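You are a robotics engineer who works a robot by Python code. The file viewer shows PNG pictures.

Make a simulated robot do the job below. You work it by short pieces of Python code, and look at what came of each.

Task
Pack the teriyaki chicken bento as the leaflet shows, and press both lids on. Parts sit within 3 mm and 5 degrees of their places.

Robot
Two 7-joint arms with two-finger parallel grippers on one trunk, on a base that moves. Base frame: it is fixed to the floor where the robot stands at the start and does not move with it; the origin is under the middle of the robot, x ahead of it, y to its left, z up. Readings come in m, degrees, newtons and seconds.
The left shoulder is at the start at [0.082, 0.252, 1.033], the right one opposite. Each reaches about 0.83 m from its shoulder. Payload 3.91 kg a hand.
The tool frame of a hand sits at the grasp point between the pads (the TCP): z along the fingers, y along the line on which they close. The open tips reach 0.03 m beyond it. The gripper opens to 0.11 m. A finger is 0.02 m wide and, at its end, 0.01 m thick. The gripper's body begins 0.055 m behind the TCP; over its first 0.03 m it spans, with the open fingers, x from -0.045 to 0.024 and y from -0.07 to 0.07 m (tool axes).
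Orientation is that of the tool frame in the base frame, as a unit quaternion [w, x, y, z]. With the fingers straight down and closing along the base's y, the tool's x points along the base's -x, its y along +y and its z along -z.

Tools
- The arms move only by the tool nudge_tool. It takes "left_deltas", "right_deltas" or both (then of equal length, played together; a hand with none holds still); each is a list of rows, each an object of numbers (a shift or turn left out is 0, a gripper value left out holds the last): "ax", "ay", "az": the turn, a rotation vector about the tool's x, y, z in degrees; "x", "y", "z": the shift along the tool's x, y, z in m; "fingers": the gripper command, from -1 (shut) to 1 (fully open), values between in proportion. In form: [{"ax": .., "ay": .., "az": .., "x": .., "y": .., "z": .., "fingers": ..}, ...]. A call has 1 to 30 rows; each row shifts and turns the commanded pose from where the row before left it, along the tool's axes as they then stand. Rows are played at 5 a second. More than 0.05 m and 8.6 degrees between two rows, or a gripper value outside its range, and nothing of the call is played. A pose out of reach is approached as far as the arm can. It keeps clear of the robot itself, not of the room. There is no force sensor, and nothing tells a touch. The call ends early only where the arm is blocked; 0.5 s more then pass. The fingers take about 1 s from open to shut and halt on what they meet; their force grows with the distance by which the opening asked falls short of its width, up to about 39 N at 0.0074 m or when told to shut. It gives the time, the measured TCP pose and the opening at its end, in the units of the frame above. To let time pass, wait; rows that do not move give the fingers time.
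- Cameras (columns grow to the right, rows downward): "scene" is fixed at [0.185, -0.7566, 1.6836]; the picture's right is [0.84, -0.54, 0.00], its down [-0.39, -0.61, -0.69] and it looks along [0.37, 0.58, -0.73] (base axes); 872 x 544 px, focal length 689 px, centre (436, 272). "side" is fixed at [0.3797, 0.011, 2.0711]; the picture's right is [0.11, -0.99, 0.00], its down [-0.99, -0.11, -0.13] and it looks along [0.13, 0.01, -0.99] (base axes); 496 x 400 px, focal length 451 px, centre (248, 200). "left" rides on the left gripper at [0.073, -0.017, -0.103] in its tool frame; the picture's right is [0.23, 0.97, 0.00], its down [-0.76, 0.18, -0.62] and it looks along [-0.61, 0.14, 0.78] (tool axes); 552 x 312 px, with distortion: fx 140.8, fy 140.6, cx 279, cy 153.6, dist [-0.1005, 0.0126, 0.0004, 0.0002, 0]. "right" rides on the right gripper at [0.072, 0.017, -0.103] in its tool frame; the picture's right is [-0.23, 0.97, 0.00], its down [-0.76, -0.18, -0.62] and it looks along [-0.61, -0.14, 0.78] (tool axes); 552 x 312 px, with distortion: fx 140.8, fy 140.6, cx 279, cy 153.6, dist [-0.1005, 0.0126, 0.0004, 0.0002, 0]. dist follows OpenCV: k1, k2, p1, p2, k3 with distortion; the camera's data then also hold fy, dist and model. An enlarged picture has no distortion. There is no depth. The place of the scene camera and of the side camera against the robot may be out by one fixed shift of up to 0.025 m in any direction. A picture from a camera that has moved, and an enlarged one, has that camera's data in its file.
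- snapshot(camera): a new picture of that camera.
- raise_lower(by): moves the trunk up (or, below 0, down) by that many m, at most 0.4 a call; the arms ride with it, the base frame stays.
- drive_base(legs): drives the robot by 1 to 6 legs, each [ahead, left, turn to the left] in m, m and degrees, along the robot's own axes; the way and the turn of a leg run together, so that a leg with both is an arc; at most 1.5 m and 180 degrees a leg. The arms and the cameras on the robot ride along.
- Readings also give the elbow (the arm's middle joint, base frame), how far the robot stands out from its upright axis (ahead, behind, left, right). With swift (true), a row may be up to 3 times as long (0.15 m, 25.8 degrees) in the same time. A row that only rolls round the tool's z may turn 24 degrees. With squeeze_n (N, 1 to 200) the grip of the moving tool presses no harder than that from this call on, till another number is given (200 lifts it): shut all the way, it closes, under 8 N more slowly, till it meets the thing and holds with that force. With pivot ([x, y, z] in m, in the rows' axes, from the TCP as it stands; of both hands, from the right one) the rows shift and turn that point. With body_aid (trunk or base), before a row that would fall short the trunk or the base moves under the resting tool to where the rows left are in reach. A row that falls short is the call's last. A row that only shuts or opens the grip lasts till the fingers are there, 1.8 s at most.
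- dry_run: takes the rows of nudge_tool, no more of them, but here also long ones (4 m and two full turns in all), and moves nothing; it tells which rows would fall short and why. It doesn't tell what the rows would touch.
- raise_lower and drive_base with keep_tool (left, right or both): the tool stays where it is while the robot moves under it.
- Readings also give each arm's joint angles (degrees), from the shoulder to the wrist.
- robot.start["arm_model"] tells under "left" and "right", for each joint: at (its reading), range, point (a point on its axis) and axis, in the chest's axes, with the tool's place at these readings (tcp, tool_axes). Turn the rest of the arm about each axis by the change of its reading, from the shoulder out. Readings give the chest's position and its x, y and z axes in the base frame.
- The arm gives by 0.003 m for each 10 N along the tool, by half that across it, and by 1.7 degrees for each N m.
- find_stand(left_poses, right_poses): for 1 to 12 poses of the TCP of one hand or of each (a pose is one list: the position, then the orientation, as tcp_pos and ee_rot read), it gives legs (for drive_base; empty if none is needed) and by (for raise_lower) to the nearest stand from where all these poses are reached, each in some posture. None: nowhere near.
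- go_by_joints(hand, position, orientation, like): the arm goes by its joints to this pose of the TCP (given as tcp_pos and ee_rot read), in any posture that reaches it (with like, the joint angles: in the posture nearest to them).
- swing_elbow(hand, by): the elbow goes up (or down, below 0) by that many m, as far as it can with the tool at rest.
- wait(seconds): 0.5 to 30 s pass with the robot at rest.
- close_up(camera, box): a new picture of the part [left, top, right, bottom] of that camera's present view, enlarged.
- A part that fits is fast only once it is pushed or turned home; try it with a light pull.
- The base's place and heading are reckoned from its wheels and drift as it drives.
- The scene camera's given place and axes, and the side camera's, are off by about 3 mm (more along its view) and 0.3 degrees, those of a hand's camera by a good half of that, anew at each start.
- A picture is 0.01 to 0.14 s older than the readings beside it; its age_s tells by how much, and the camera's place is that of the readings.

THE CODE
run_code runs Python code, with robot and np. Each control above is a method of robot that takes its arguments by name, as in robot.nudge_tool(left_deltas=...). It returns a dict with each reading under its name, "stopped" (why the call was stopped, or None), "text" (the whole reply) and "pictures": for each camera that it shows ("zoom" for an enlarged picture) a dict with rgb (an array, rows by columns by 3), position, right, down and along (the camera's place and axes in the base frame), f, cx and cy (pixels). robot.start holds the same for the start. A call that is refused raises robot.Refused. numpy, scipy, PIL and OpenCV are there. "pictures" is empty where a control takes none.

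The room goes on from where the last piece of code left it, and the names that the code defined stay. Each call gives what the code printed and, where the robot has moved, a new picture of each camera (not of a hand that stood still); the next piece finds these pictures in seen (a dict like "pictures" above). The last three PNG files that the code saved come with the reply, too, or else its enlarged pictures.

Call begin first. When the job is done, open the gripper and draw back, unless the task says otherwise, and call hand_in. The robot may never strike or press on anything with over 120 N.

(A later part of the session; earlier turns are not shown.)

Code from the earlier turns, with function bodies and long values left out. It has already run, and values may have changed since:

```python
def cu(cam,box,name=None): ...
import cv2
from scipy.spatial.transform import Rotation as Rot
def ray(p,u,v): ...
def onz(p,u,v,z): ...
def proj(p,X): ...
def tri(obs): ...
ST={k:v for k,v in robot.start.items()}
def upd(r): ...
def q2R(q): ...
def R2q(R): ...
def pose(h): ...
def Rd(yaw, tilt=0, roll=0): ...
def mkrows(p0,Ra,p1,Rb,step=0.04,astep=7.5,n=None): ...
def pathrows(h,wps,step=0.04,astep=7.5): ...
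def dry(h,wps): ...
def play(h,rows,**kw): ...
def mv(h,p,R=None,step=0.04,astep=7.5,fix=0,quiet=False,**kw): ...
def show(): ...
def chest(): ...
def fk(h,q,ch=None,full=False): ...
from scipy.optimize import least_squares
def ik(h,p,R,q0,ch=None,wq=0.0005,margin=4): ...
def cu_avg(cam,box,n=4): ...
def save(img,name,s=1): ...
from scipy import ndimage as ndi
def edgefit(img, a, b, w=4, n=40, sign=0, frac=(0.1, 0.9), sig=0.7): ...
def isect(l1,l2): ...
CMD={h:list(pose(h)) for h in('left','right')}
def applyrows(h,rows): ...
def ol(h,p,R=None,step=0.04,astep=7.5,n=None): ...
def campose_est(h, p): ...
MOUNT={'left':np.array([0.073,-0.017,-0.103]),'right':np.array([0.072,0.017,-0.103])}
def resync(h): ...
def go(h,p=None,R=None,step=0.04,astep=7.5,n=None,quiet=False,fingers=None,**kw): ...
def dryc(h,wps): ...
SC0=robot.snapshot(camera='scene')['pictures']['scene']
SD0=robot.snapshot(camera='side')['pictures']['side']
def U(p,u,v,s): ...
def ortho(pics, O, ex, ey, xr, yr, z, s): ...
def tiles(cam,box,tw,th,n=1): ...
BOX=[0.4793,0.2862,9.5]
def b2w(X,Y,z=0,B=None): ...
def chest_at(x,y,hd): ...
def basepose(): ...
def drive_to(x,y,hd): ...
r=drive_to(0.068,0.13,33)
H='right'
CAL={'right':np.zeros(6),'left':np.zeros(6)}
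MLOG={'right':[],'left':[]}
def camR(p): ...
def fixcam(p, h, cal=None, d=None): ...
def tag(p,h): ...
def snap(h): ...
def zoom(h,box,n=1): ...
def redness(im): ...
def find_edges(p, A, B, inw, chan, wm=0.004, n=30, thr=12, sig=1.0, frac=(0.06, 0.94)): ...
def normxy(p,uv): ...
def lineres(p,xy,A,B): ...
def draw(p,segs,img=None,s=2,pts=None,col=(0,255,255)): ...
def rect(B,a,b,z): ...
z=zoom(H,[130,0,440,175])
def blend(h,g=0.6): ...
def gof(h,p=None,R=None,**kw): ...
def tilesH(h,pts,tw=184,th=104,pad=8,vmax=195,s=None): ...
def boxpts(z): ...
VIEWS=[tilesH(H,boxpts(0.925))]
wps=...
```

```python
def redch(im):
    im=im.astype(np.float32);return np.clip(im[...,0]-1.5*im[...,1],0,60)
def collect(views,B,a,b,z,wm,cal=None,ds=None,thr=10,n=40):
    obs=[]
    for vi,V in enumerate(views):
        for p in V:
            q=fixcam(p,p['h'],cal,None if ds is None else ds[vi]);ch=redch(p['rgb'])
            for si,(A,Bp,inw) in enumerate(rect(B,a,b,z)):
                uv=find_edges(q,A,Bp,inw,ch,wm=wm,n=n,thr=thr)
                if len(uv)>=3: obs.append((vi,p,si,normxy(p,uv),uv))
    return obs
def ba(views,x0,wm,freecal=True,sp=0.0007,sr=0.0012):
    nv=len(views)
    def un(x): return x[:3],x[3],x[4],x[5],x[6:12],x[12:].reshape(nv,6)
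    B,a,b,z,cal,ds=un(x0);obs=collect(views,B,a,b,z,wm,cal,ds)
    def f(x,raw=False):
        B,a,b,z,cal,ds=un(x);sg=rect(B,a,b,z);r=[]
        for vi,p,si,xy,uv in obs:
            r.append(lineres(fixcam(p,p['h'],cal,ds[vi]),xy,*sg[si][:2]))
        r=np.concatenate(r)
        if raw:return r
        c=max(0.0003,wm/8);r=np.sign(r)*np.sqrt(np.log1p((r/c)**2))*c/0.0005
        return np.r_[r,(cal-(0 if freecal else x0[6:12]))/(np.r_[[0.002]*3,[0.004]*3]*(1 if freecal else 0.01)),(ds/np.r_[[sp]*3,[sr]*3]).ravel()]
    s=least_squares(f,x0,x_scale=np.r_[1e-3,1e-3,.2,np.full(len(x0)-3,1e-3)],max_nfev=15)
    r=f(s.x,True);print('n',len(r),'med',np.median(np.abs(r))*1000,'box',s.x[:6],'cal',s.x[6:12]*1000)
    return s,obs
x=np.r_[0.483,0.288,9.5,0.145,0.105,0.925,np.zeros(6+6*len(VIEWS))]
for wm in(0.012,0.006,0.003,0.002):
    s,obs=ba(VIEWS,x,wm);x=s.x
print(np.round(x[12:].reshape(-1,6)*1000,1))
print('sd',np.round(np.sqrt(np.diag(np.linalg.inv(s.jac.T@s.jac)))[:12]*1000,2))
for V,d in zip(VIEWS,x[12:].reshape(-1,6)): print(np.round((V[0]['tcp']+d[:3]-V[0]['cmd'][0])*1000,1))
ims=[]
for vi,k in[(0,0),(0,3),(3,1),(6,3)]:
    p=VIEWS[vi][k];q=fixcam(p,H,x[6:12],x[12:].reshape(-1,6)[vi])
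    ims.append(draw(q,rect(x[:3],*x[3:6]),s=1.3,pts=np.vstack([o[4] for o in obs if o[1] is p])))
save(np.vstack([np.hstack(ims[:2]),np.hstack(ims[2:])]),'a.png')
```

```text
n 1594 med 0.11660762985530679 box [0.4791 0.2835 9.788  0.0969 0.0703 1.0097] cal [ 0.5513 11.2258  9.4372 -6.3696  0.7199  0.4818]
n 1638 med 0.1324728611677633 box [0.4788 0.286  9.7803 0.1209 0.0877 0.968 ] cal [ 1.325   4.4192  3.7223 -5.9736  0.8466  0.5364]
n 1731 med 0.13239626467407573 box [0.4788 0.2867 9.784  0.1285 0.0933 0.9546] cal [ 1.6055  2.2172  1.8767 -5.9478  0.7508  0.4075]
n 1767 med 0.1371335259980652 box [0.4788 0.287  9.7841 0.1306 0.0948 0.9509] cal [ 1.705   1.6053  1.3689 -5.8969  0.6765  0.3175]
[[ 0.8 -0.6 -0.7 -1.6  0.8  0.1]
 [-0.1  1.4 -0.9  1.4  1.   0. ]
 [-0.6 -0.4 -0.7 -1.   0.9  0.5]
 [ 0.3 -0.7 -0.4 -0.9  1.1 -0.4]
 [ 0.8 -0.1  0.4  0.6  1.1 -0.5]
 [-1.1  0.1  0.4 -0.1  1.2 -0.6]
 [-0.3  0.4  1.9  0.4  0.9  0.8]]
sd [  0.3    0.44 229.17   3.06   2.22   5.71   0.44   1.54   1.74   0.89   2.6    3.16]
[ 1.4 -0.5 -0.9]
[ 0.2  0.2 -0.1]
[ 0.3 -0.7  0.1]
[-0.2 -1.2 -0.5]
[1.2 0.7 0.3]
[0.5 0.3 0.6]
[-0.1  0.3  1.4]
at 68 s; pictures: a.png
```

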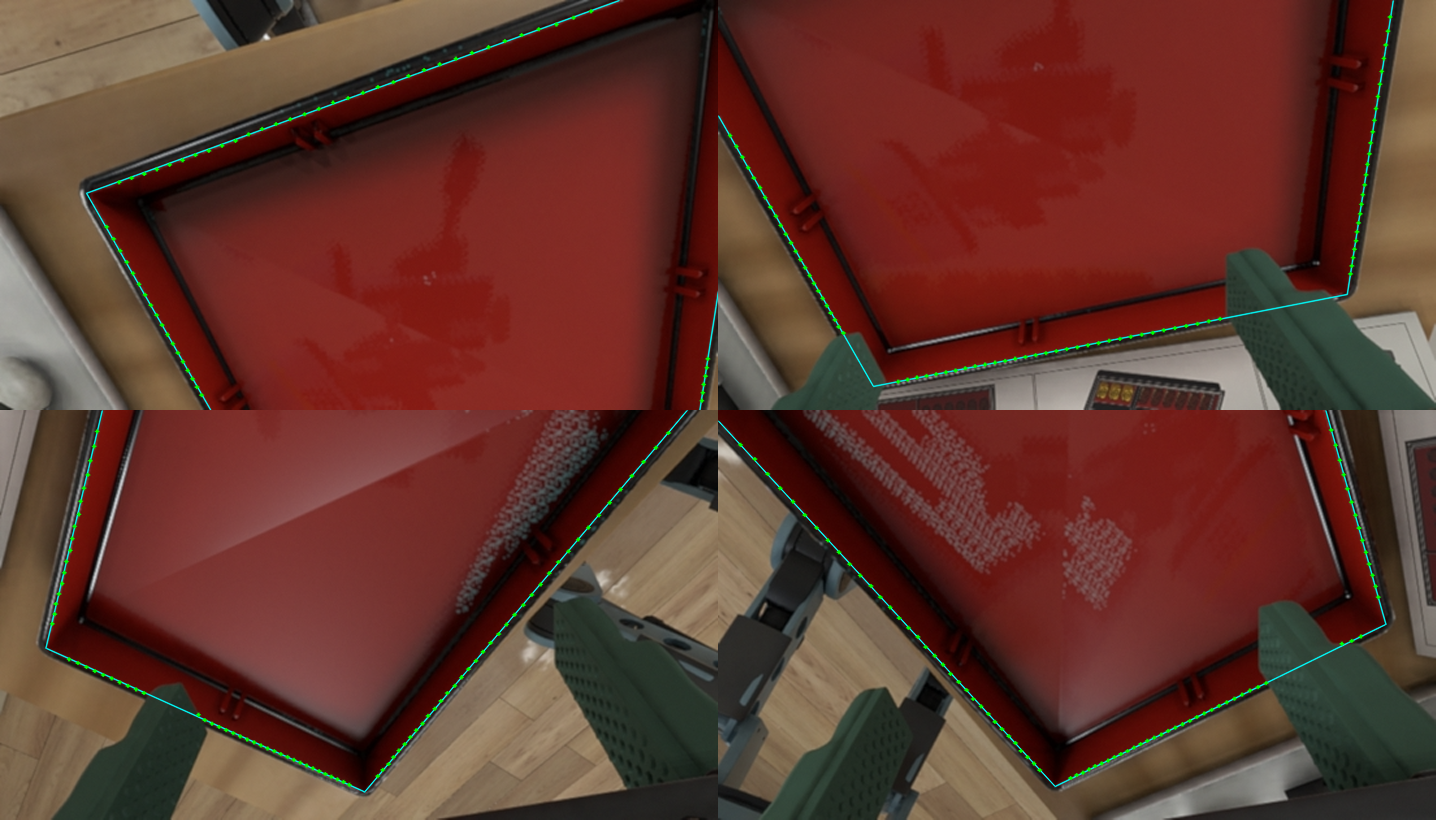

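```python
wps=[((0.47,0.26,1.07),Rd(200)),((0.46,0.28,1.00),Rd(160)),((0.47,0.38,1.00),Rd(99.5)),((0.47,0.20,1.00),Rd(99.5)),((0.48,0.30,1.20),Rd(99.5,-15)),((0.46,0.30,1.18),Rd(30,-10)),((0.50,0.30,1.03),Rd(9.5,-30)),((0.53,0.27,1.02),Rd(9.5,0)),((0.48,0.25,1.06),Rd(60,20,15)),((0.50,0.2,1.06),Rd(60,-20,-20))]
if dryc(H,wps):
  for i,(P,R) in enumerate(wps):
    if not gof(H,P,R):break
    if i: VIEWS.append(tilesH(H,boxpts(0.925)))
def lineres(p,xy,A,B):
    # angular distance of the rays from the plane through camera and line, scaled to 0.25 m
    R=np.c_[p['right'],p['down'],p['along']];d=xy@R.T;d/=np.linalg.norm(d,axis=1)[:,None]
    nn=np.cross(A-p['position'],B-p['position']);nn/=np.linalg.norm(nn);return d@nn*0.25
x=np.r_[0.4788,0.287,9.78,0.145,0.105,0.9255,0.0017,0,0,-0.006,0.0007,0.0003,np.zeros(6*len(VIEWS))]
for wm in(0.006,0.003,0.002):
    s,obs=ba(VIEWS,x,wm);x=s.x
print(np.round(x[12:].reshape(-1,6)*1000,1))
print('sd',np.round(np.sqrt(np.diag(np.linalg.inv(s.jac.T@s.jac)))[:12]*1000,2))
for V,d in zip(VIEWS,x[12:].reshape(-1,6)): print(np.round((V[0]['tcp']+d[:3]-V[0]['cmd'][0])*1000,1),np.round((V[0]['pos_given']-V[0]['pos_raw']-d[:3])*1000,1),np.round((V[0]['pos_raw']-V[0]['pos_given']-d[:3])*1000,1))
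save(np.zeros((8,8,3),np.uint8),'a.png')
```

```text
every row is in reach
right at [0.4705 0.2599 1.0715] err [ 0.5 -0.1  1.5] ang [ 0.3  0.1 -0.2] open 0.11 q [125  32 -82 115 103 -98 -82]
right at [0.4582 0.2807 0.9994] err [-1.8  0.7 -0.6] ang [ 0. -0. -0.] open 0.11 q [121  28 -91 116  96 -89 -41]
right at [0.4703 0.3798 1.0019] err [ 0.3 -0.2  1.9] ang [0.  0.  0.1] open 0.11 q [122  13 -92  93  96 -89  12]
right at [0.469  0.2014 1.0015] err [-1.   1.4  1.5] ang [ 0.1 -0.1  0.2] open 0.11 q [123  43 -92 128  97 -89  18]
right at [0.4829 0.3005 1.1987] err [ 2.9  0.5 -1.3] ang [-0.2  0.  -0. ] open 0.11 q [136  30 -77 103 112 -94  10]
right at [0.4595 0.2985 1.1801] err [-0.5 -1.5  0.1] ang [-0.4 -0.2 -0.3] open 0.11 q [147  24 -90 106 112 -94  85]
right at [0.4985 0.3002 1.03  ] err [-1.5  0.2 -0. ] ang [0.5 0.2 0.1] open 0.11 q [ 140   20 -109  120   80  -85  122]
right at [0.5295 0.2705 1.0207] err [-0.5  0.5  0.7] ang [ 0.1 -0.2  0.1] open 0.11 q [ 132   33 -102  107  103  -83   95]
right at [0.4792 0.2485 1.0592] err [-0.8 -1.5 -0.8] ang [ 0.   0.3 -0.2] open 0.11 q [ 139   19 -105  104  117 -103   49]
right at [0.5012 0.2014 1.058 ] err [ 1.2  1.4 -2. ] ang [-0.2 -0.5 -0. ] open 0.11 q [130  61 -94 130 105 -65  36]
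n 3362 med 0.11694729837859974 box [0.4787 0.2886 9.8823 0.1454 0.1055 0.9269] cal [ 2.1764 -1.2645 -3.5862 -4.6825  2.0852 -1.3592]
n 3505 med 0.12221787909582144 box [0.4787 0.2886 9.7911 0.1455 0.1056 0.9268] cal [ 2.3585 -1.0783 -3.492  -3.8568  0.6933 -0.2473]
n 3536 med 0.12338639167126245 box [0.4787 0.2886 9.7948 0.1455 0.1056 0.9268] cal [ 2.3991 -1.0407 -3.5258 -3.8394  0.5738 -0.375 ]
[[ 0.5  0.1 -0.7 -0.9  0.6  0. ]
 [ 0.5  0.3 -0.4  1.   0.4 -0.4]
 [-0.2  0.2 -0.5 -0.2  0.6  0.3]
 [ 0.  -0.7 -0.2 -0.5  1.3 -0.3]
 [ 0.1 -0.1  0.6  0.6  1.7 -0.7]
 [-0.5 -0.3 -0.4 -0.8  0.7 -0.7]
 [-0.6  1.1  1.1  0.6  1.   0.3]
 [ 0.4  0.2  0.8  0.5  0.7 -0.7]
 [-0.  -0.7 -0.1 -0.9  0.8 -0. ]
 [ 0.2  0.2 -0.1  1.   0.   1. ]
 [-0.2 -0.3  1.   0.3  0.7 -0.6]
 [ 0.4  0.4 -0.8 -0.1  1.   0.7]
 [-0.1 -0.3  0.1 -0.3  0.6 -0.3]
 [-0.   0.4 -0.5 -0.2  0.8  1.4]
 [-0.7  0.  -0.4  0.1  0.6  0.1]
 [ 0.2 -0.5  0.6 -2.  -0.6 -0.3]]
sd [  0.22   0.22 118.5    0.39   0.28   0.9    0.31   0.59   0.74   0.65   1.46   1.62]
[ 1.1  0.2 -0.9] [ 0.1 -0.   0.4] [-1.1 -0.2  0.9]
[ 0.8 -0.9  0.3] [-0.7 -0.2  0.4] [-0.3 -0.5  0.4]
[ 0.7 -0.1  0.3] [ 0.1 -0.8  1.3] [ 0.3  0.5 -0.3]
[-0.5 -1.2 -0.3] [-0.1  1.   0.2] [0.1 0.3 0.3]
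[0.4 0.7 0.5] [ 0.9  0.2 -0.6] [-1.1  0.  -0.6]
[ 1.1 -0.1 -0.2] [1.  0.5 0.7] [-0.   0.1  0.1]
[-0.4  1.   0.6] [ 0.2 -0.4 -1.1] [ 0.9 -1.7 -1.1]
[-0.5 -0.1  0.3] [-0.5 -0.7 -1.1] [-0.3  0.3 -0.5]
[ 0.1 -0.6  0.2] [ 0.1  0.9 -0.3] [-0.   0.5  0.6]
[-0.   1.   0.4] [0.1 0.  0. ] [-0.4 -0.5  0.2]
[ 0.9 -0.1  0. ] [ 0.1  0.4 -1.5] [ 0.2  0.3 -0.5]
[-0.3  0.1 -1.1] [-1.  -0.1  0.6] [ 0.1 -0.7  1.1]
[-0.6  0.2 -0.5] [ 0.1  0.7 -0.7] [-0.  -0.1  0.5]
[-0.3  0.2  0.6] [ 0.  -0.7  1.3] [ 0.1 -0.  -0.3]
[-1.8  0.1 -0.7] [-0.1  0.6  0.4] [ 1.5 -0.7  0.4]
[ 0.6 -0.2 -0.1] [-0.2  0.2 -0.6] [-0.2  0.8 -0.7]
at 86 s; pictures: scene, right, side, a.png
```

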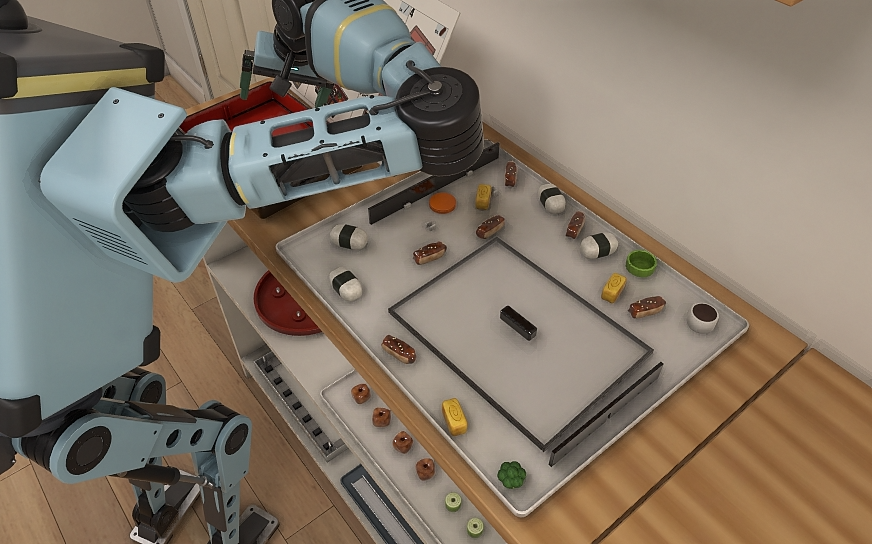

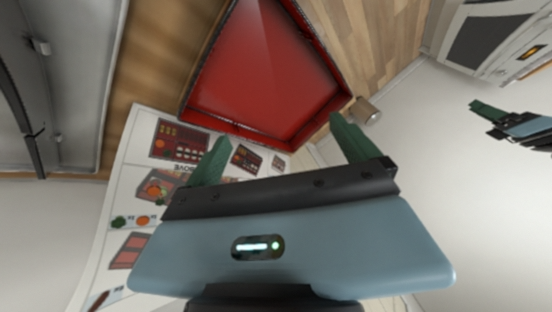

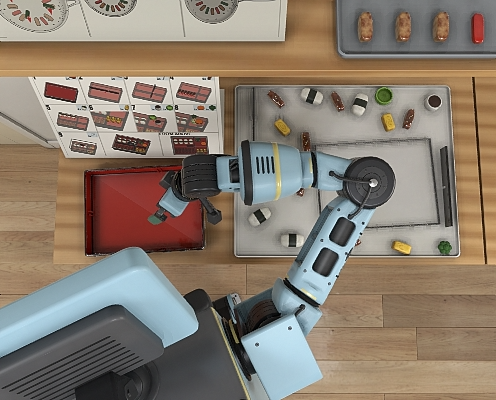

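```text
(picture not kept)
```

```python
CAL[H]=x[6:12].copy();BOX=list(x[:3]);ZR=x[5]
RM={H:Rot.from_rotvec(np.mean(MLOG[H],0)[3:])};print(np.mean(MLOG[H],0))
def toolcam(p,h=H):
    # the picture with its camera given in the tool frame
    R=RM[h].as_matrix();pos=MOUNT[h]+R@CAL[h][:3];R=R@Rot.from_rotvec(CAL[h][3:]).as_matrix()
    q=dict(p);q.update(position=pos,right=R[:,0],down=R[:,1],along=R[:,2]);return q
gof(H,(0.58,-0.25,1.05),Rd(150))
def fingersegs(o):
    sg=[]
    for sgn in(-1,1):
        y0=sgn*o/2;y1=sgn*(o/2+0.01)
        for xx in(-.01,.01):
            sg+=[(np.array([xx,y0,.03]),np.array([xx,y0,-.03])),(np.array([xx,y1,.03]),np.array([xx,y1,0.])),(np.array([xx,y0,.03]),np.array([xx,y1,.03]))]
        for zz in(0.03,0,-0.03): sg.append((np.array([-.01,y0,zz]),np.array([.01,y0,zz])))
    return sg
z1=toolcam(zoom(H,[165,128,267,190],2));z2=toolcam(zoom(H,[300,104,402,166],2))
save(np.vstack([draw(z1,fingersegs(.11),s=1.8),draw(z2,fingersegs(.11),s=1.8)]),'a.png')
c=proj(SC0,pose(H)[0]+[0,0,0.06+0.017]);G1=cu_avg('scene',[c[0]-150,c[1]-100,c[0]+150,c[1]+100],2);save(G1['rgb'],'b.png',1.4)
```

```text
[ 0.0722  0.0172 -0.103  -0.4768 -0.6025  1.723 ]
right at [ 0.5801 -0.2514  1.0511] err [ 0.1 -1.4  1.1] ang [0.1 0.2 0.1] open 0.11 q [ 109  118  -70  115   99 -101 -119]
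at 89 s; pictures: scene, right, side, a.png, b.png
```

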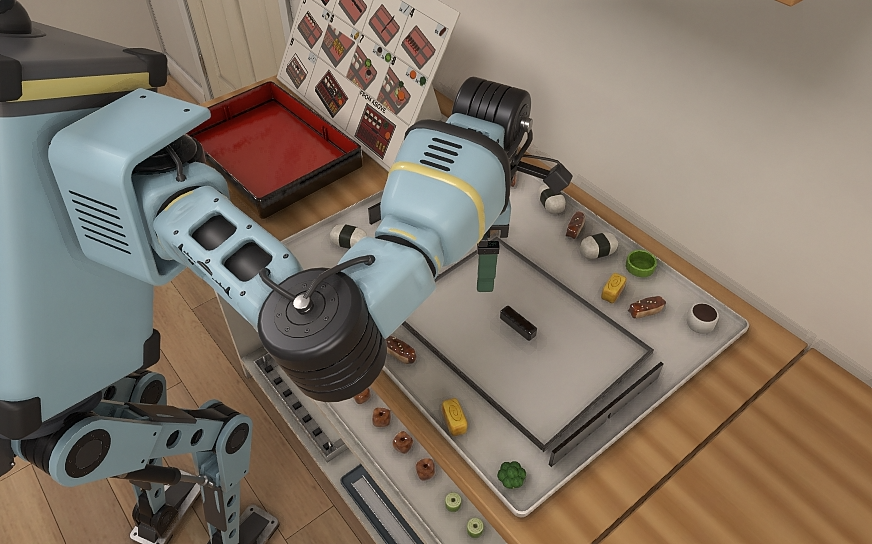

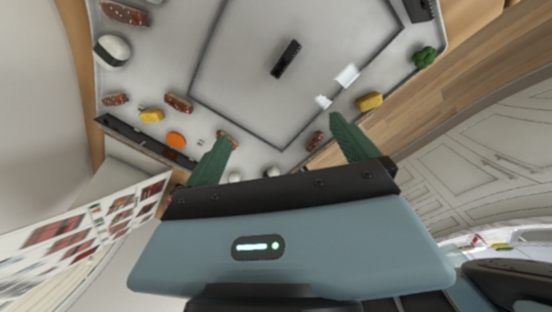

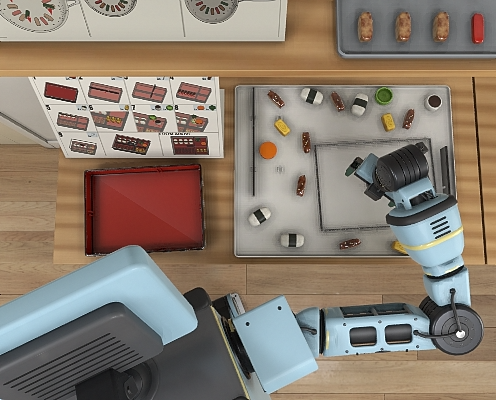

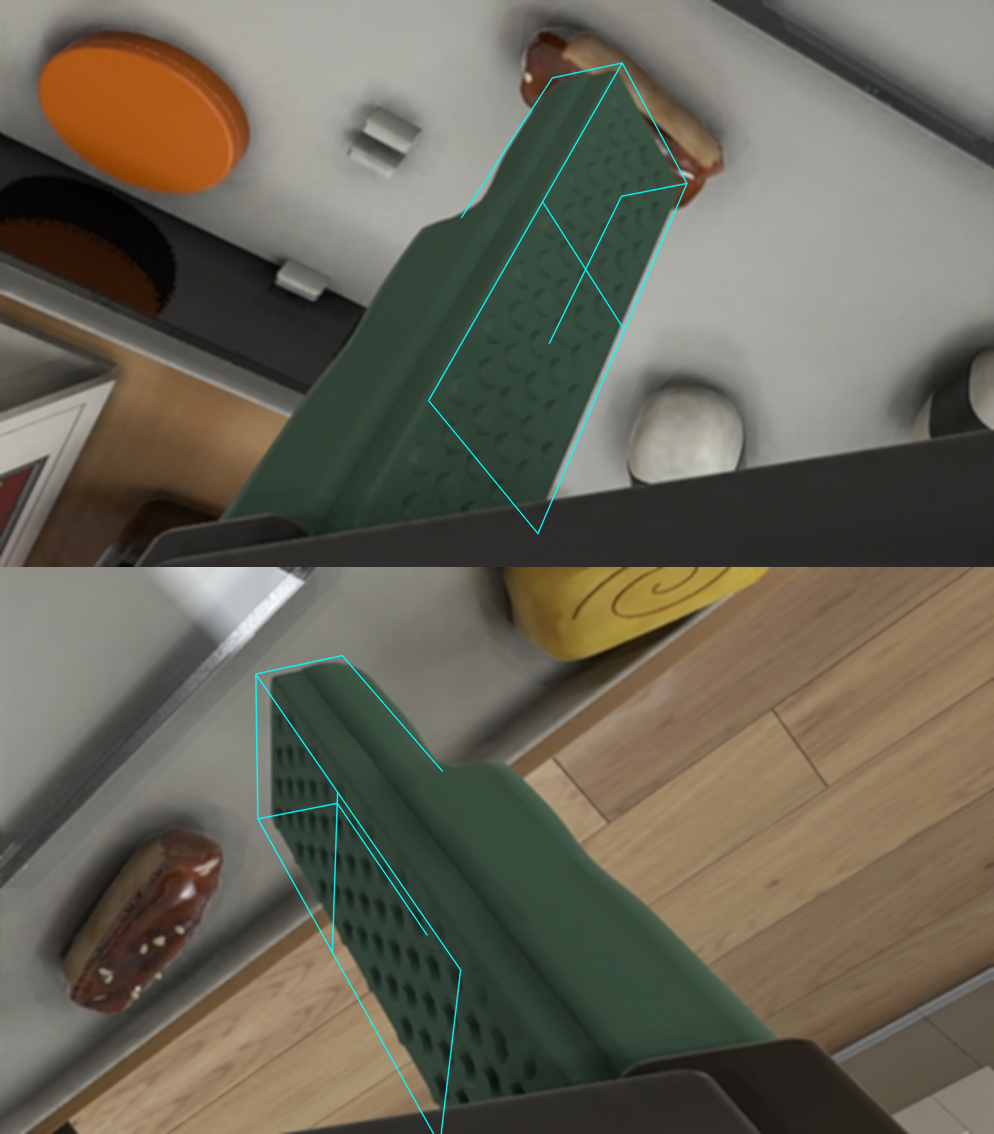

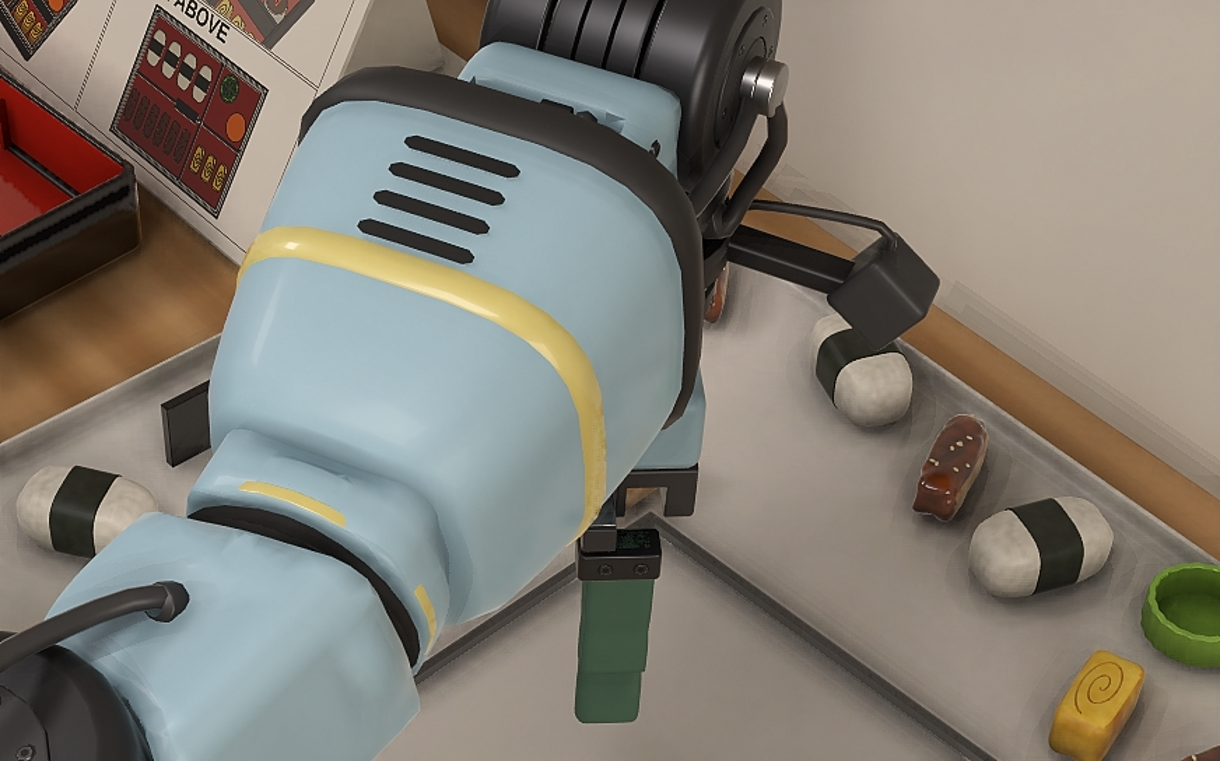

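```python
s=snap(H);tc=toolcam(s)
for uv in [(128,287),(456,282),(163,220),(399,196),(174,189),(391,158)]:
    o,d=ray(tc,*uv);print(uv,[o+d*(xx-o[0])/d[0] for xx in(0.024,0.018)])
DZ=-0.017
def cub(c,yaw,L,T,z0,z1):
    a=np.radians(yaw);e=np.array([np.cos(a),np.sin(a),0]);n=np.array([-np.sin(a),np.cos(a),0]);zz=np.array([0,0,1.])
    return cubR(np.array([c[0],c[1],(z0+z1)/2]),np.c_[e,n,zz],(L/2,T/2,(z1-z0)/2))
def cubR(C,R,hs):
    E=[]
    for i in range(3):
        j,k=(i+1)%3,(i+2)%3
        for sj in(-1,1):
            for sk in(-1,1):
                m=C+sj*hs[j]*R[:,j]+sk*hs[k]*R[:,k]
                E.append((m-hs[i]*R[:,i],m+hs[i]*R[:,i],sj*R[:,j],sk*R[:,k]))
    return E
def gray(im): return im.astype(np.float32).mean(2)
def sil_obs(p,E,wm,thr=10,chan=None,skip=()):
    ch=-gray(p['rgb']) if chan is None else chan;out=[]
    for ei,(A,B,n1,n2) in enumerate(E):
        if ei in skip: continue
        v=p['position']-(A+B)/2;f1,f2=v@n1,v@n2
        if f1*f2>=0: continue
        inw=-n2 if f1>0 else -n1
        L=np.linalg.norm(B-A)
        uv=find_edges(p,A,B,inw,ch,wm=wm,n=int(np.clip(L/0.004,4,50)),thr=thr,frac=(0.04,0.96) if L>0.05 else (0.2,0.8))
        if len(uv)>=2: out.append((p,ei,normxy(p,uv),uv))
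    return out
def fit_model(pics,mk,x0,sd,wms=(0.006,0.003,0.0015),thr=10,chanf=None,skip=()):
    x0=np.array(x0,float);x=x0.copy();sd=np.array(sd,float)
    for wm in wms:
        obs=sum([sil_obs(p,mk(x),wm,thr,None if chanf is None else chanf(p['rgb']),skip) for p in pics],[])
        def f(x,raw=False):
            E=mk(x);r=np.concatenate([lineres(p,xy,*E[ei][:2]) for p,ei,xy,uv in obs])
            if raw:return r
            c=max(0.0004,wm/6);return np.r_[np.sign(r)*np.sqrt(np.log1p((r/c)**2))*c/0.001,(x-x0)/sd]
        x=least_squares(f,x,x_scale=sd).x
    print('fit',x,'n',len(f(x,True)),'med mm',round(np.median(np.abs(f(x,True)))*1000,2))
    return x,obs
def montage(ims,cols=2):
    h=max(i.shape[0] for i in ims);w=max(i.shape[1] for i in ims);rows=int(np.ceil(len(ims)/cols))
    M=np.zeros((h*rows,w*cols,3),np.uint8)
    for k,i in enumerate(ims): M[k//cols*h:k//cols*h+i.shape[0],k%cols*w:k%cols*w+i.shape[1]]=i
    return M
def showfit(pics,E,obs,name='a.png',s=1.2,cols=2):
    ims=[]
    for p in pics:
        o=[q[3] for q in obs if q[0] is p]
        ims.append(draw(p,[e[:2] for e in E],s=s,pts=np.vstack(o) if o else None))
    save(montage(ims,cols),name)
xd=[0.686,0.032,6.3,0.287,0.005,0.887,0.920]
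mkd=lambda x:cub(x[:2],*x[2:])
def epts(E): return np.vstack([np.linspace(e[0],e[1],8) for e in E])
gof(H,(0.66,-0.03,1.04),Rd(96.3));V1=tilesH(H,epts(mkd(xd)))
gof(H,(0.63,0.015,1.04),Rd(6.3));V2=tilesH(H,epts(mkd(xd)))
print(len(V1),len(V2))
xd1,ob=fit_model(V1+V2,mkd,xd,[.01,.01,2,.003,.001,.004,.004],wms=(0.008,0.004,0.002))
showfit((V1+V2)[:4],mkd(xd1),ob)
```

```text
(128, 287) [array([ 0.024 , -0.0489, -0.1031]), array([ 0.018 , -0.0571, -0.1029])]
(456, 282) [array([ 0.024 ,  0.0527, -0.1032]), array([ 0.018 ,  0.0565, -0.1029])]
(163, 220) [array([ 0.024 , -0.0506, -0.0765]), array([ 0.018 , -0.0591, -0.0731])]
(399, 196) [array([ 0.024 ,  0.0533, -0.078 ]), array([ 0.018 ,  0.0573, -0.0748])]
(174, 189) [array([ 0.024 , -0.0569, -0.0565]), array([ 0.018 , -0.0661, -0.0507])]
(391, 158) [array([ 0.024 ,  0.0615, -0.0588]), array([ 0.018 ,  0.0665, -0.0533])]
right at [ 0.6601 -0.0288  1.0406] err [0.1 1.2 0.6] ang [-0.2  0.3  0. ] open 0.11 q [ 101   80  -62  111   93 -105  -33]
right at [0.6301 0.0167 1.04  ] err [ 0.1  1.7 -0. ] ang [-0.2 -0.   0.1] open 0.11 q [ 101   75  -62  116   93 -105   67]
1 2
fit [0.686  0.0315 6.304  0.2917 0.0031 0.885  0.9212] n 231 med mm 0.12
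at 94 s; pictures: scene, right, side, a.png
```

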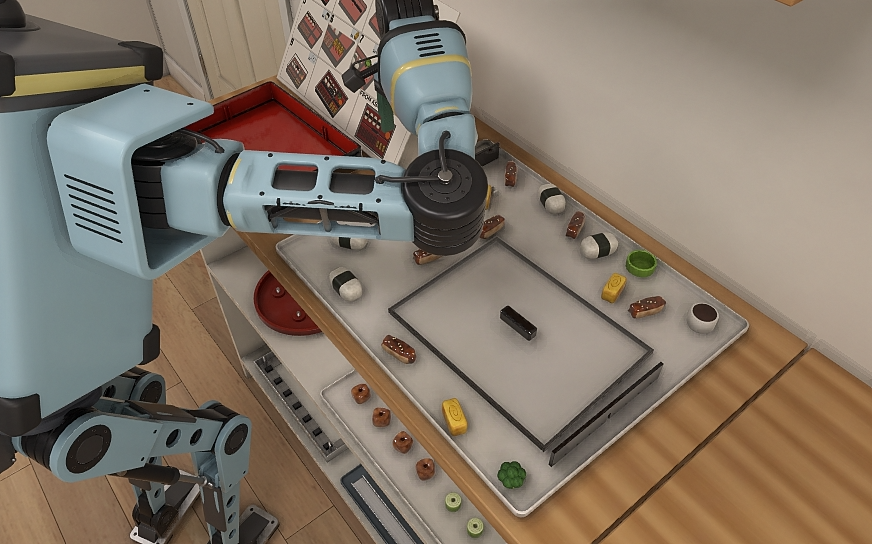

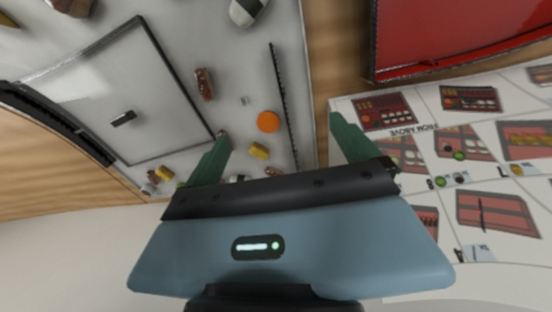

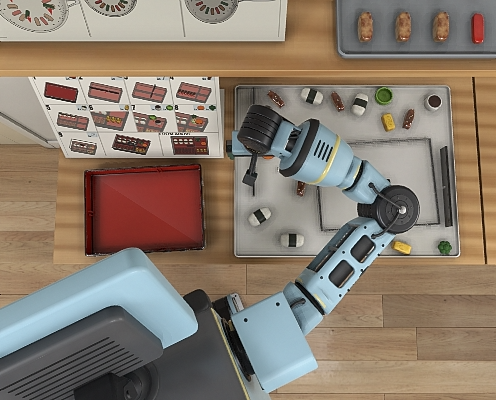

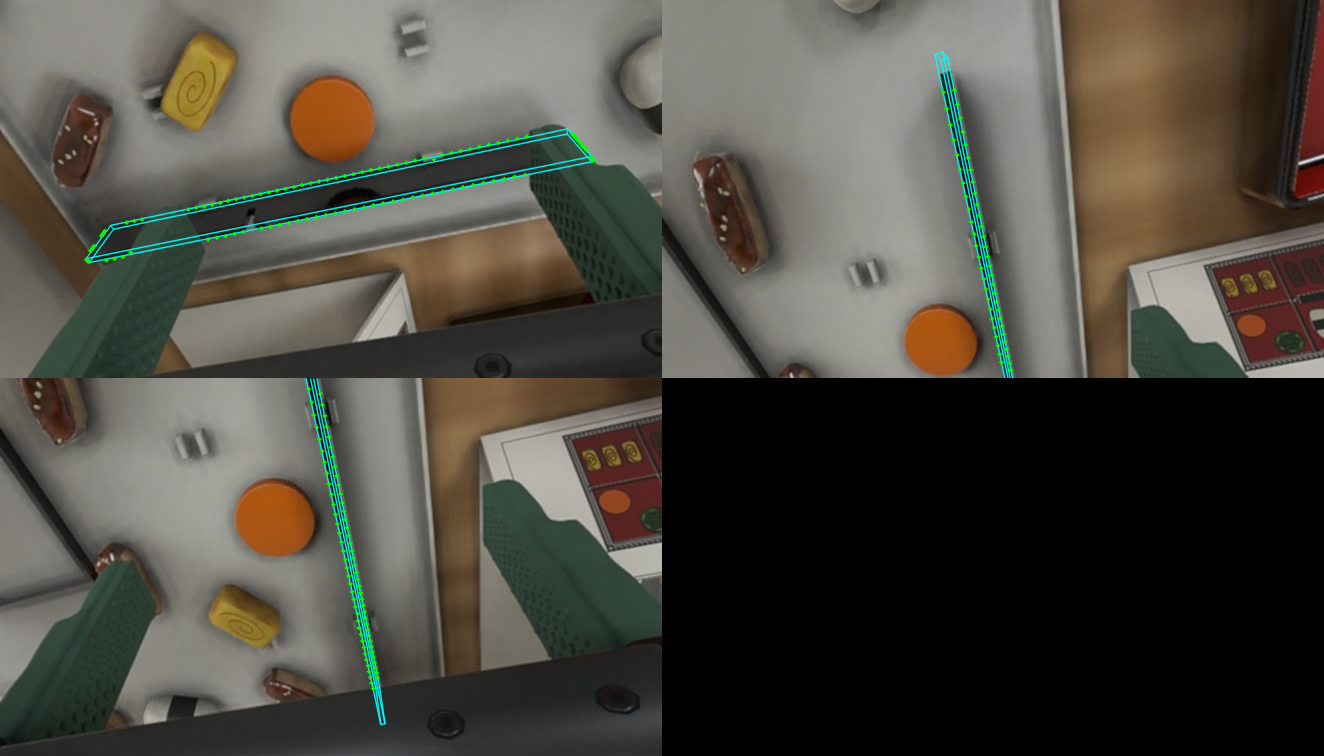

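```python
def gmask(p):
    if 'h' not in p: return None
    if 'gm' in p: return p['gm']
    tc=toolcam(p,p['h']) if p['h'] in RM else None
    h,w=p['rgb'].shape[:2];m=np.zeros((h,w),np.uint8)
    if tc is None: return m>0
    o=p.get('open',0.11);bx=[((-.045,.024),(-.068,.068),(-.085,-.054))]
    for sg in(-1,1):
        bx.append(((-.0105,.0105),sorted((sg*(o/2-.0005),sg*(o/2+.012))),(-.002,.031)))
        bx.append(((-.0125,.0125),sorted((sg*(o/2-.0005),sg*(o/2+.019))),(-.06,.002)))
    for X,Y,Z in bx:
        P=np.array([(a,b,c) for a in X for b in Y for c in Z]);uv=np.clip(proj(tc,P),-20000,20000)
        cv2.fillConvexPoly(m,cv2.convexHull(uv.astype(np.int32)),1)
    p['gm']=cv2.dilate(m,np.ones((7,7),np.uint8))>0;return p['gm']
_fe=find_edges
def find_edges(p,A,B,inw,chan,**kw):
    uv=_fe(p,A,B,inw,chan,**kw);m=gmask(p)
    if m is not None and len(uv): uv=uv[~m[uv[:,1].round().astype(int),uv[:,0].round().astype(int)]]
    return uv
_tag=tag
def tag(p,h):
    p=_tag(p,h);p['open']=ST[h+'_opening'];return p
def zoomat(h,X,tw=92,n=1,s=None):
    s=snap(h) if s is None else s
    c=proj(s,X);th=tw*312/552
    x=min(max(c[0]-tw/2,0),552-tw);y=min(max(c[1]-th/2,0),312-th)
    return zoom(h,[x,y,x+tw,y+th],n)
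gof(H,(0.58,-0.01,0.99),Rd(70));V3=[zoomat(H,(0.56,0.017,0.9),120)]
gof(H,(0.76,-0.015,0.99),Rd(70));s=snap(H);V3+=[zoomat(H,(0.815,0.045,0.9),120,s=s),zoomat(H,(0.725,0.036,0.9),120,s=s)]
xd1,ob=fit_model(V1+V2+V3,mkd,xd,[.01,.01,2,.003,.001,.004,.004],wms=(0.008,0.004,0.002))
showfit(V3+V2[:1],mkd(xd1),ob)
```

```text
right at [ 0.581  -0.011   0.9896] err [ 1.  -1.  -0.4] ang [ 0.2 -0.3  0.3] open 0.11 q [ 94  85 -62 130  93 -96   6]
right at [ 0.7597 -0.0172  0.9911] err [-0.3 -2.2  1.1] ang [ 0.   0.2 -0.4] open 0.11 q [  98   67  -62   86   83 -102  -21]
fit [0.6898 0.0321 6.5458 0.2874 0.0031 0.8852 0.9216] n 364 med mm 0.21
at 97 s; pictures: scene, right, side, a.png
```

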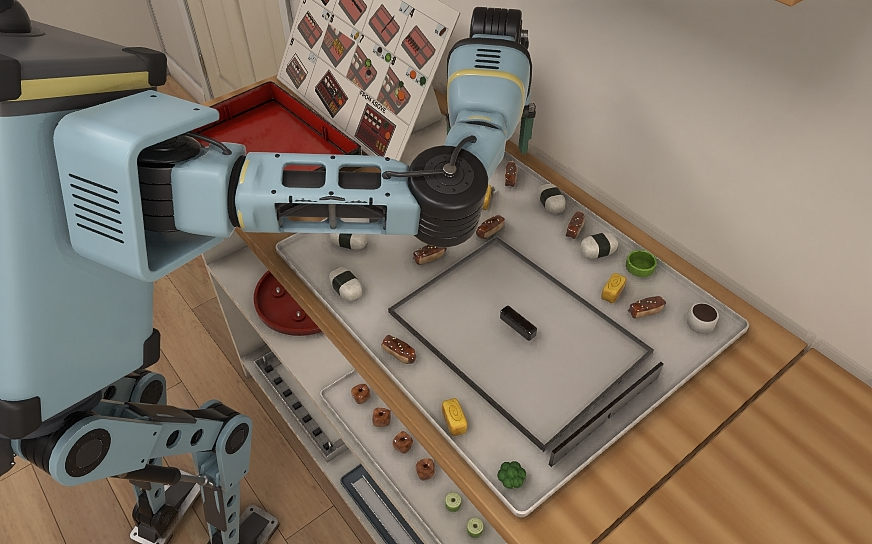

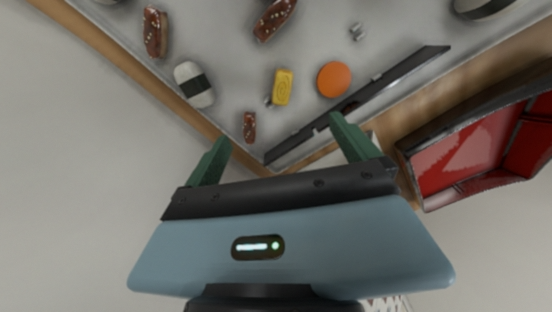

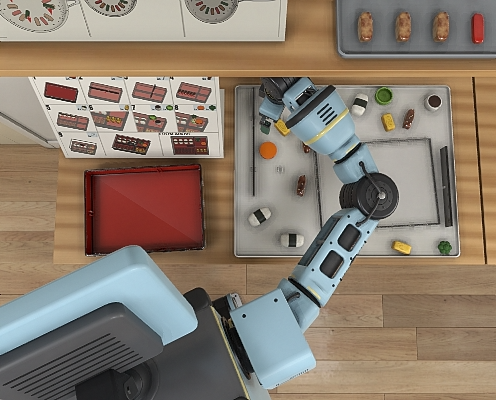

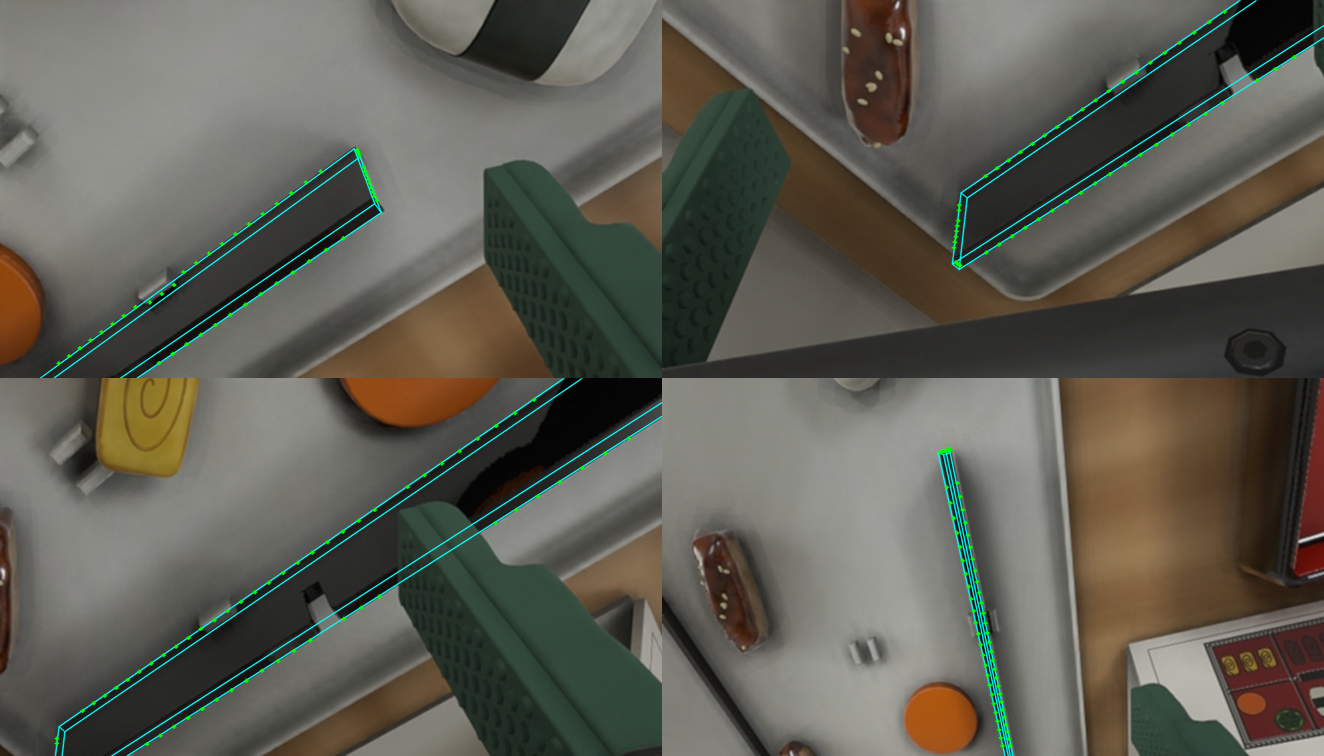

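```python
def fo(w): return float(np.clip(-1+2*w/0.11,-1,1))
def grip(h,w,n=1,**kw):
    r=upd(robot.nudge_tool(**{h+'_deltas':[dict(fingers=fo(w))]+[dict(x=0.0)]*(n-1)},**kw));return ST[h+'_opening']
def est(h):
    # best estimate of the TCP: reading, camera reading and tracked command
    s=snap(h);return (2*s['tcp']+CMD[h][0])/3
gof(H,(0.68,0.0,1.0),Rd(130),fingers=fo(0.03))
gof(H,(0.6898,0.0321,0.965),Rd(186.45))
z=zoom(H,[190,60,380,180]);print(est(H))
save(draw(z,[e[:2] for e in mkd(xd1)]),'a.png')
c=proj(SD0,pose(H)[0]+[0,0.03,0.06+0.017]);save(cu('side',[c[0]-60,c[1]-50,c[0]+60,c[1]+50])['rgb'],'b.png',1.5)
```

```text
right at [0.6813 0.001  0.9963] err [ 1.3  1.  -3.7] ang [-0.2  0.2  0. ] open 0.0303 q [  96   74  -61  107   88 -101  -67]
right at [0.6885 0.0316 0.9655] err [-1.3 -0.5  0.5] ang [ 0.  -0.2  0.1] open 0.0303 q [  97   69  -66  104   85  -98 -121]
[0.6889 0.0324 0.9652]
at 102 s; pictures: scene, right, side, a.png, b.png
```

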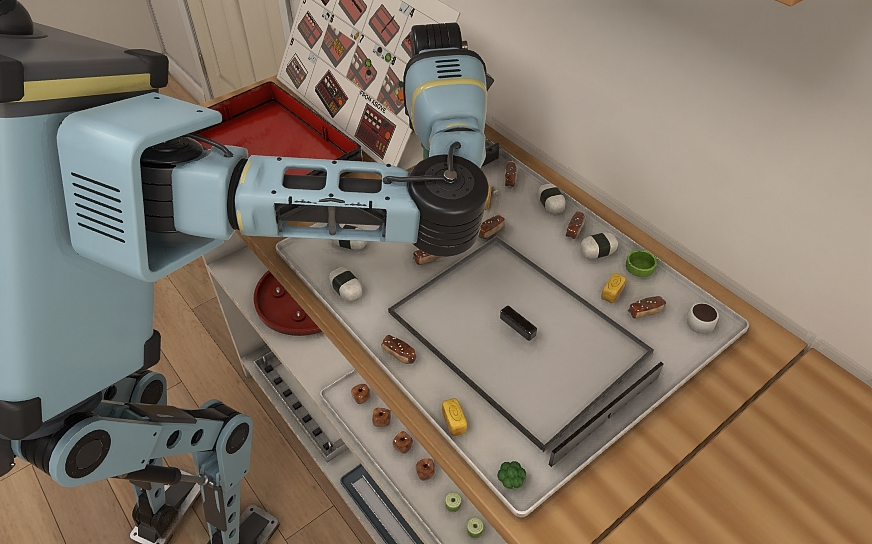

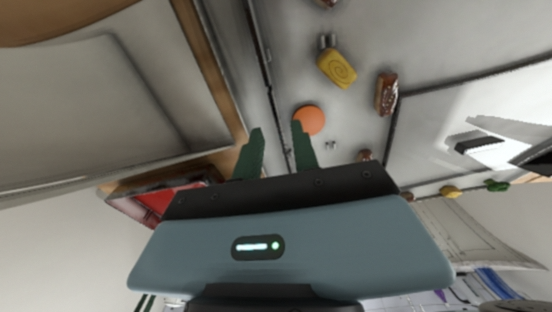

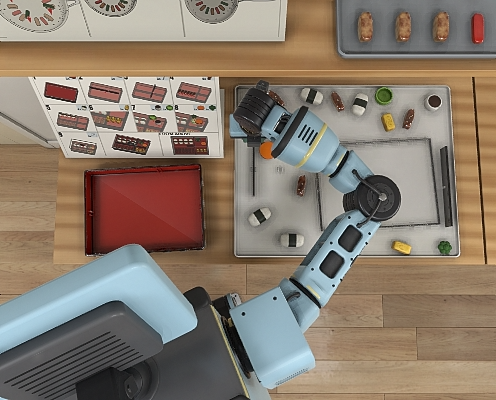

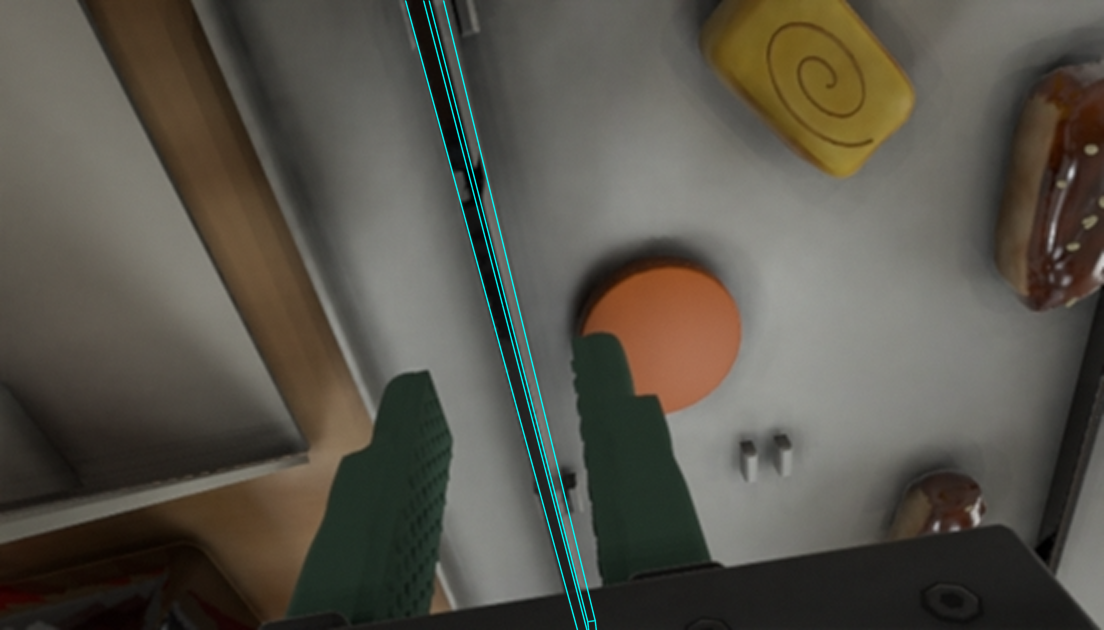

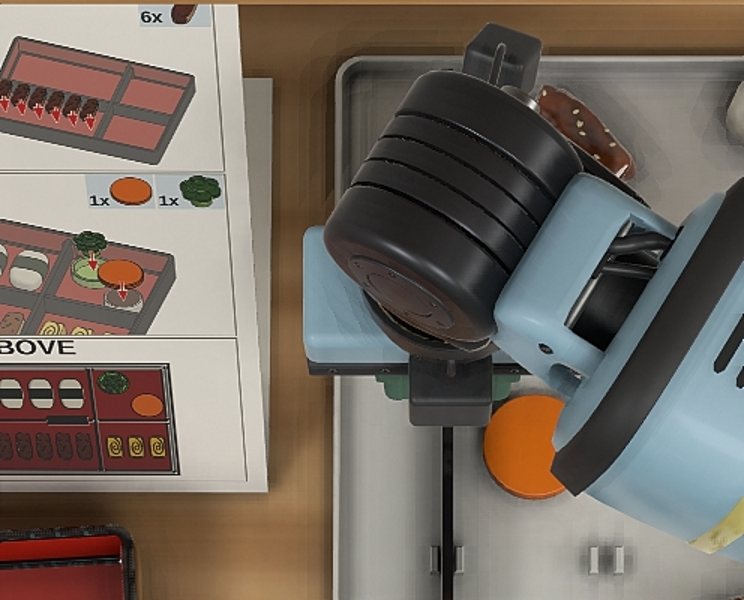

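```python
gof(H,(0.6898,0.0323,0.932),Rd(186.45),step=0.012)
print(grip(H,0.012,1),grip(H,0.0,2,squeeze_n=200))
pg=est(H);Rg=CMD[H][1];print(pg)
zg=zoom(H,[215,0,345,175])
go(H,CMD[H][0]+[0,0,0.015],step=0.006)
go(H,CMD[H][0]+[0,0,0.045],step=0.015)
zh=zoom(H,[200,0,340,78]);zi=zoom(H,[210,70,350,148])
# divider in the tool frame as expected from the grasp
def totool(E,p,R): return [(R.inv().apply(e[0]-p),R.inv().apply(e[1]-p),R.inv().apply(e[2]),R.inv().apply(e[3])) for e in E]
xd2=xd1.copy();xd2[4]=0.0048;xd2[5]=0.8865;xd2[6]=0.9205
Et=totool(mkd(xd2),pg,Rg)
save(montage([draw(toolcam(z),[e[:2] for e in Et],s=1.6) for z in(zh,zi)],1),'a.png')
```

```text
right at [0.6915 0.0339 0.9316] err [ 1.7  1.6 -0.4] ang [ 0.  -0.1 -0.3] open 0.0303 q [  93   69  -67  104   83  -94 -121]
0.0123 0.004
[0.691  0.0338 0.9315]
right at [0.6904 0.0328 0.9465] err [-0.4 -0.5 -0.3] ang [ 0.  -0.  -0.1] open 0.004 q [  94   69  -66  104   84  -96 -121]
right at [0.6911 0.0326 0.9919] err [ 0.3 -0.7  0.1] ang [ 0.  -0.  -0.1] open 0.004 q [  98   68  -64  103   86 -102 -121]
at 106 s; pictures: scene, right, side, a.png
```

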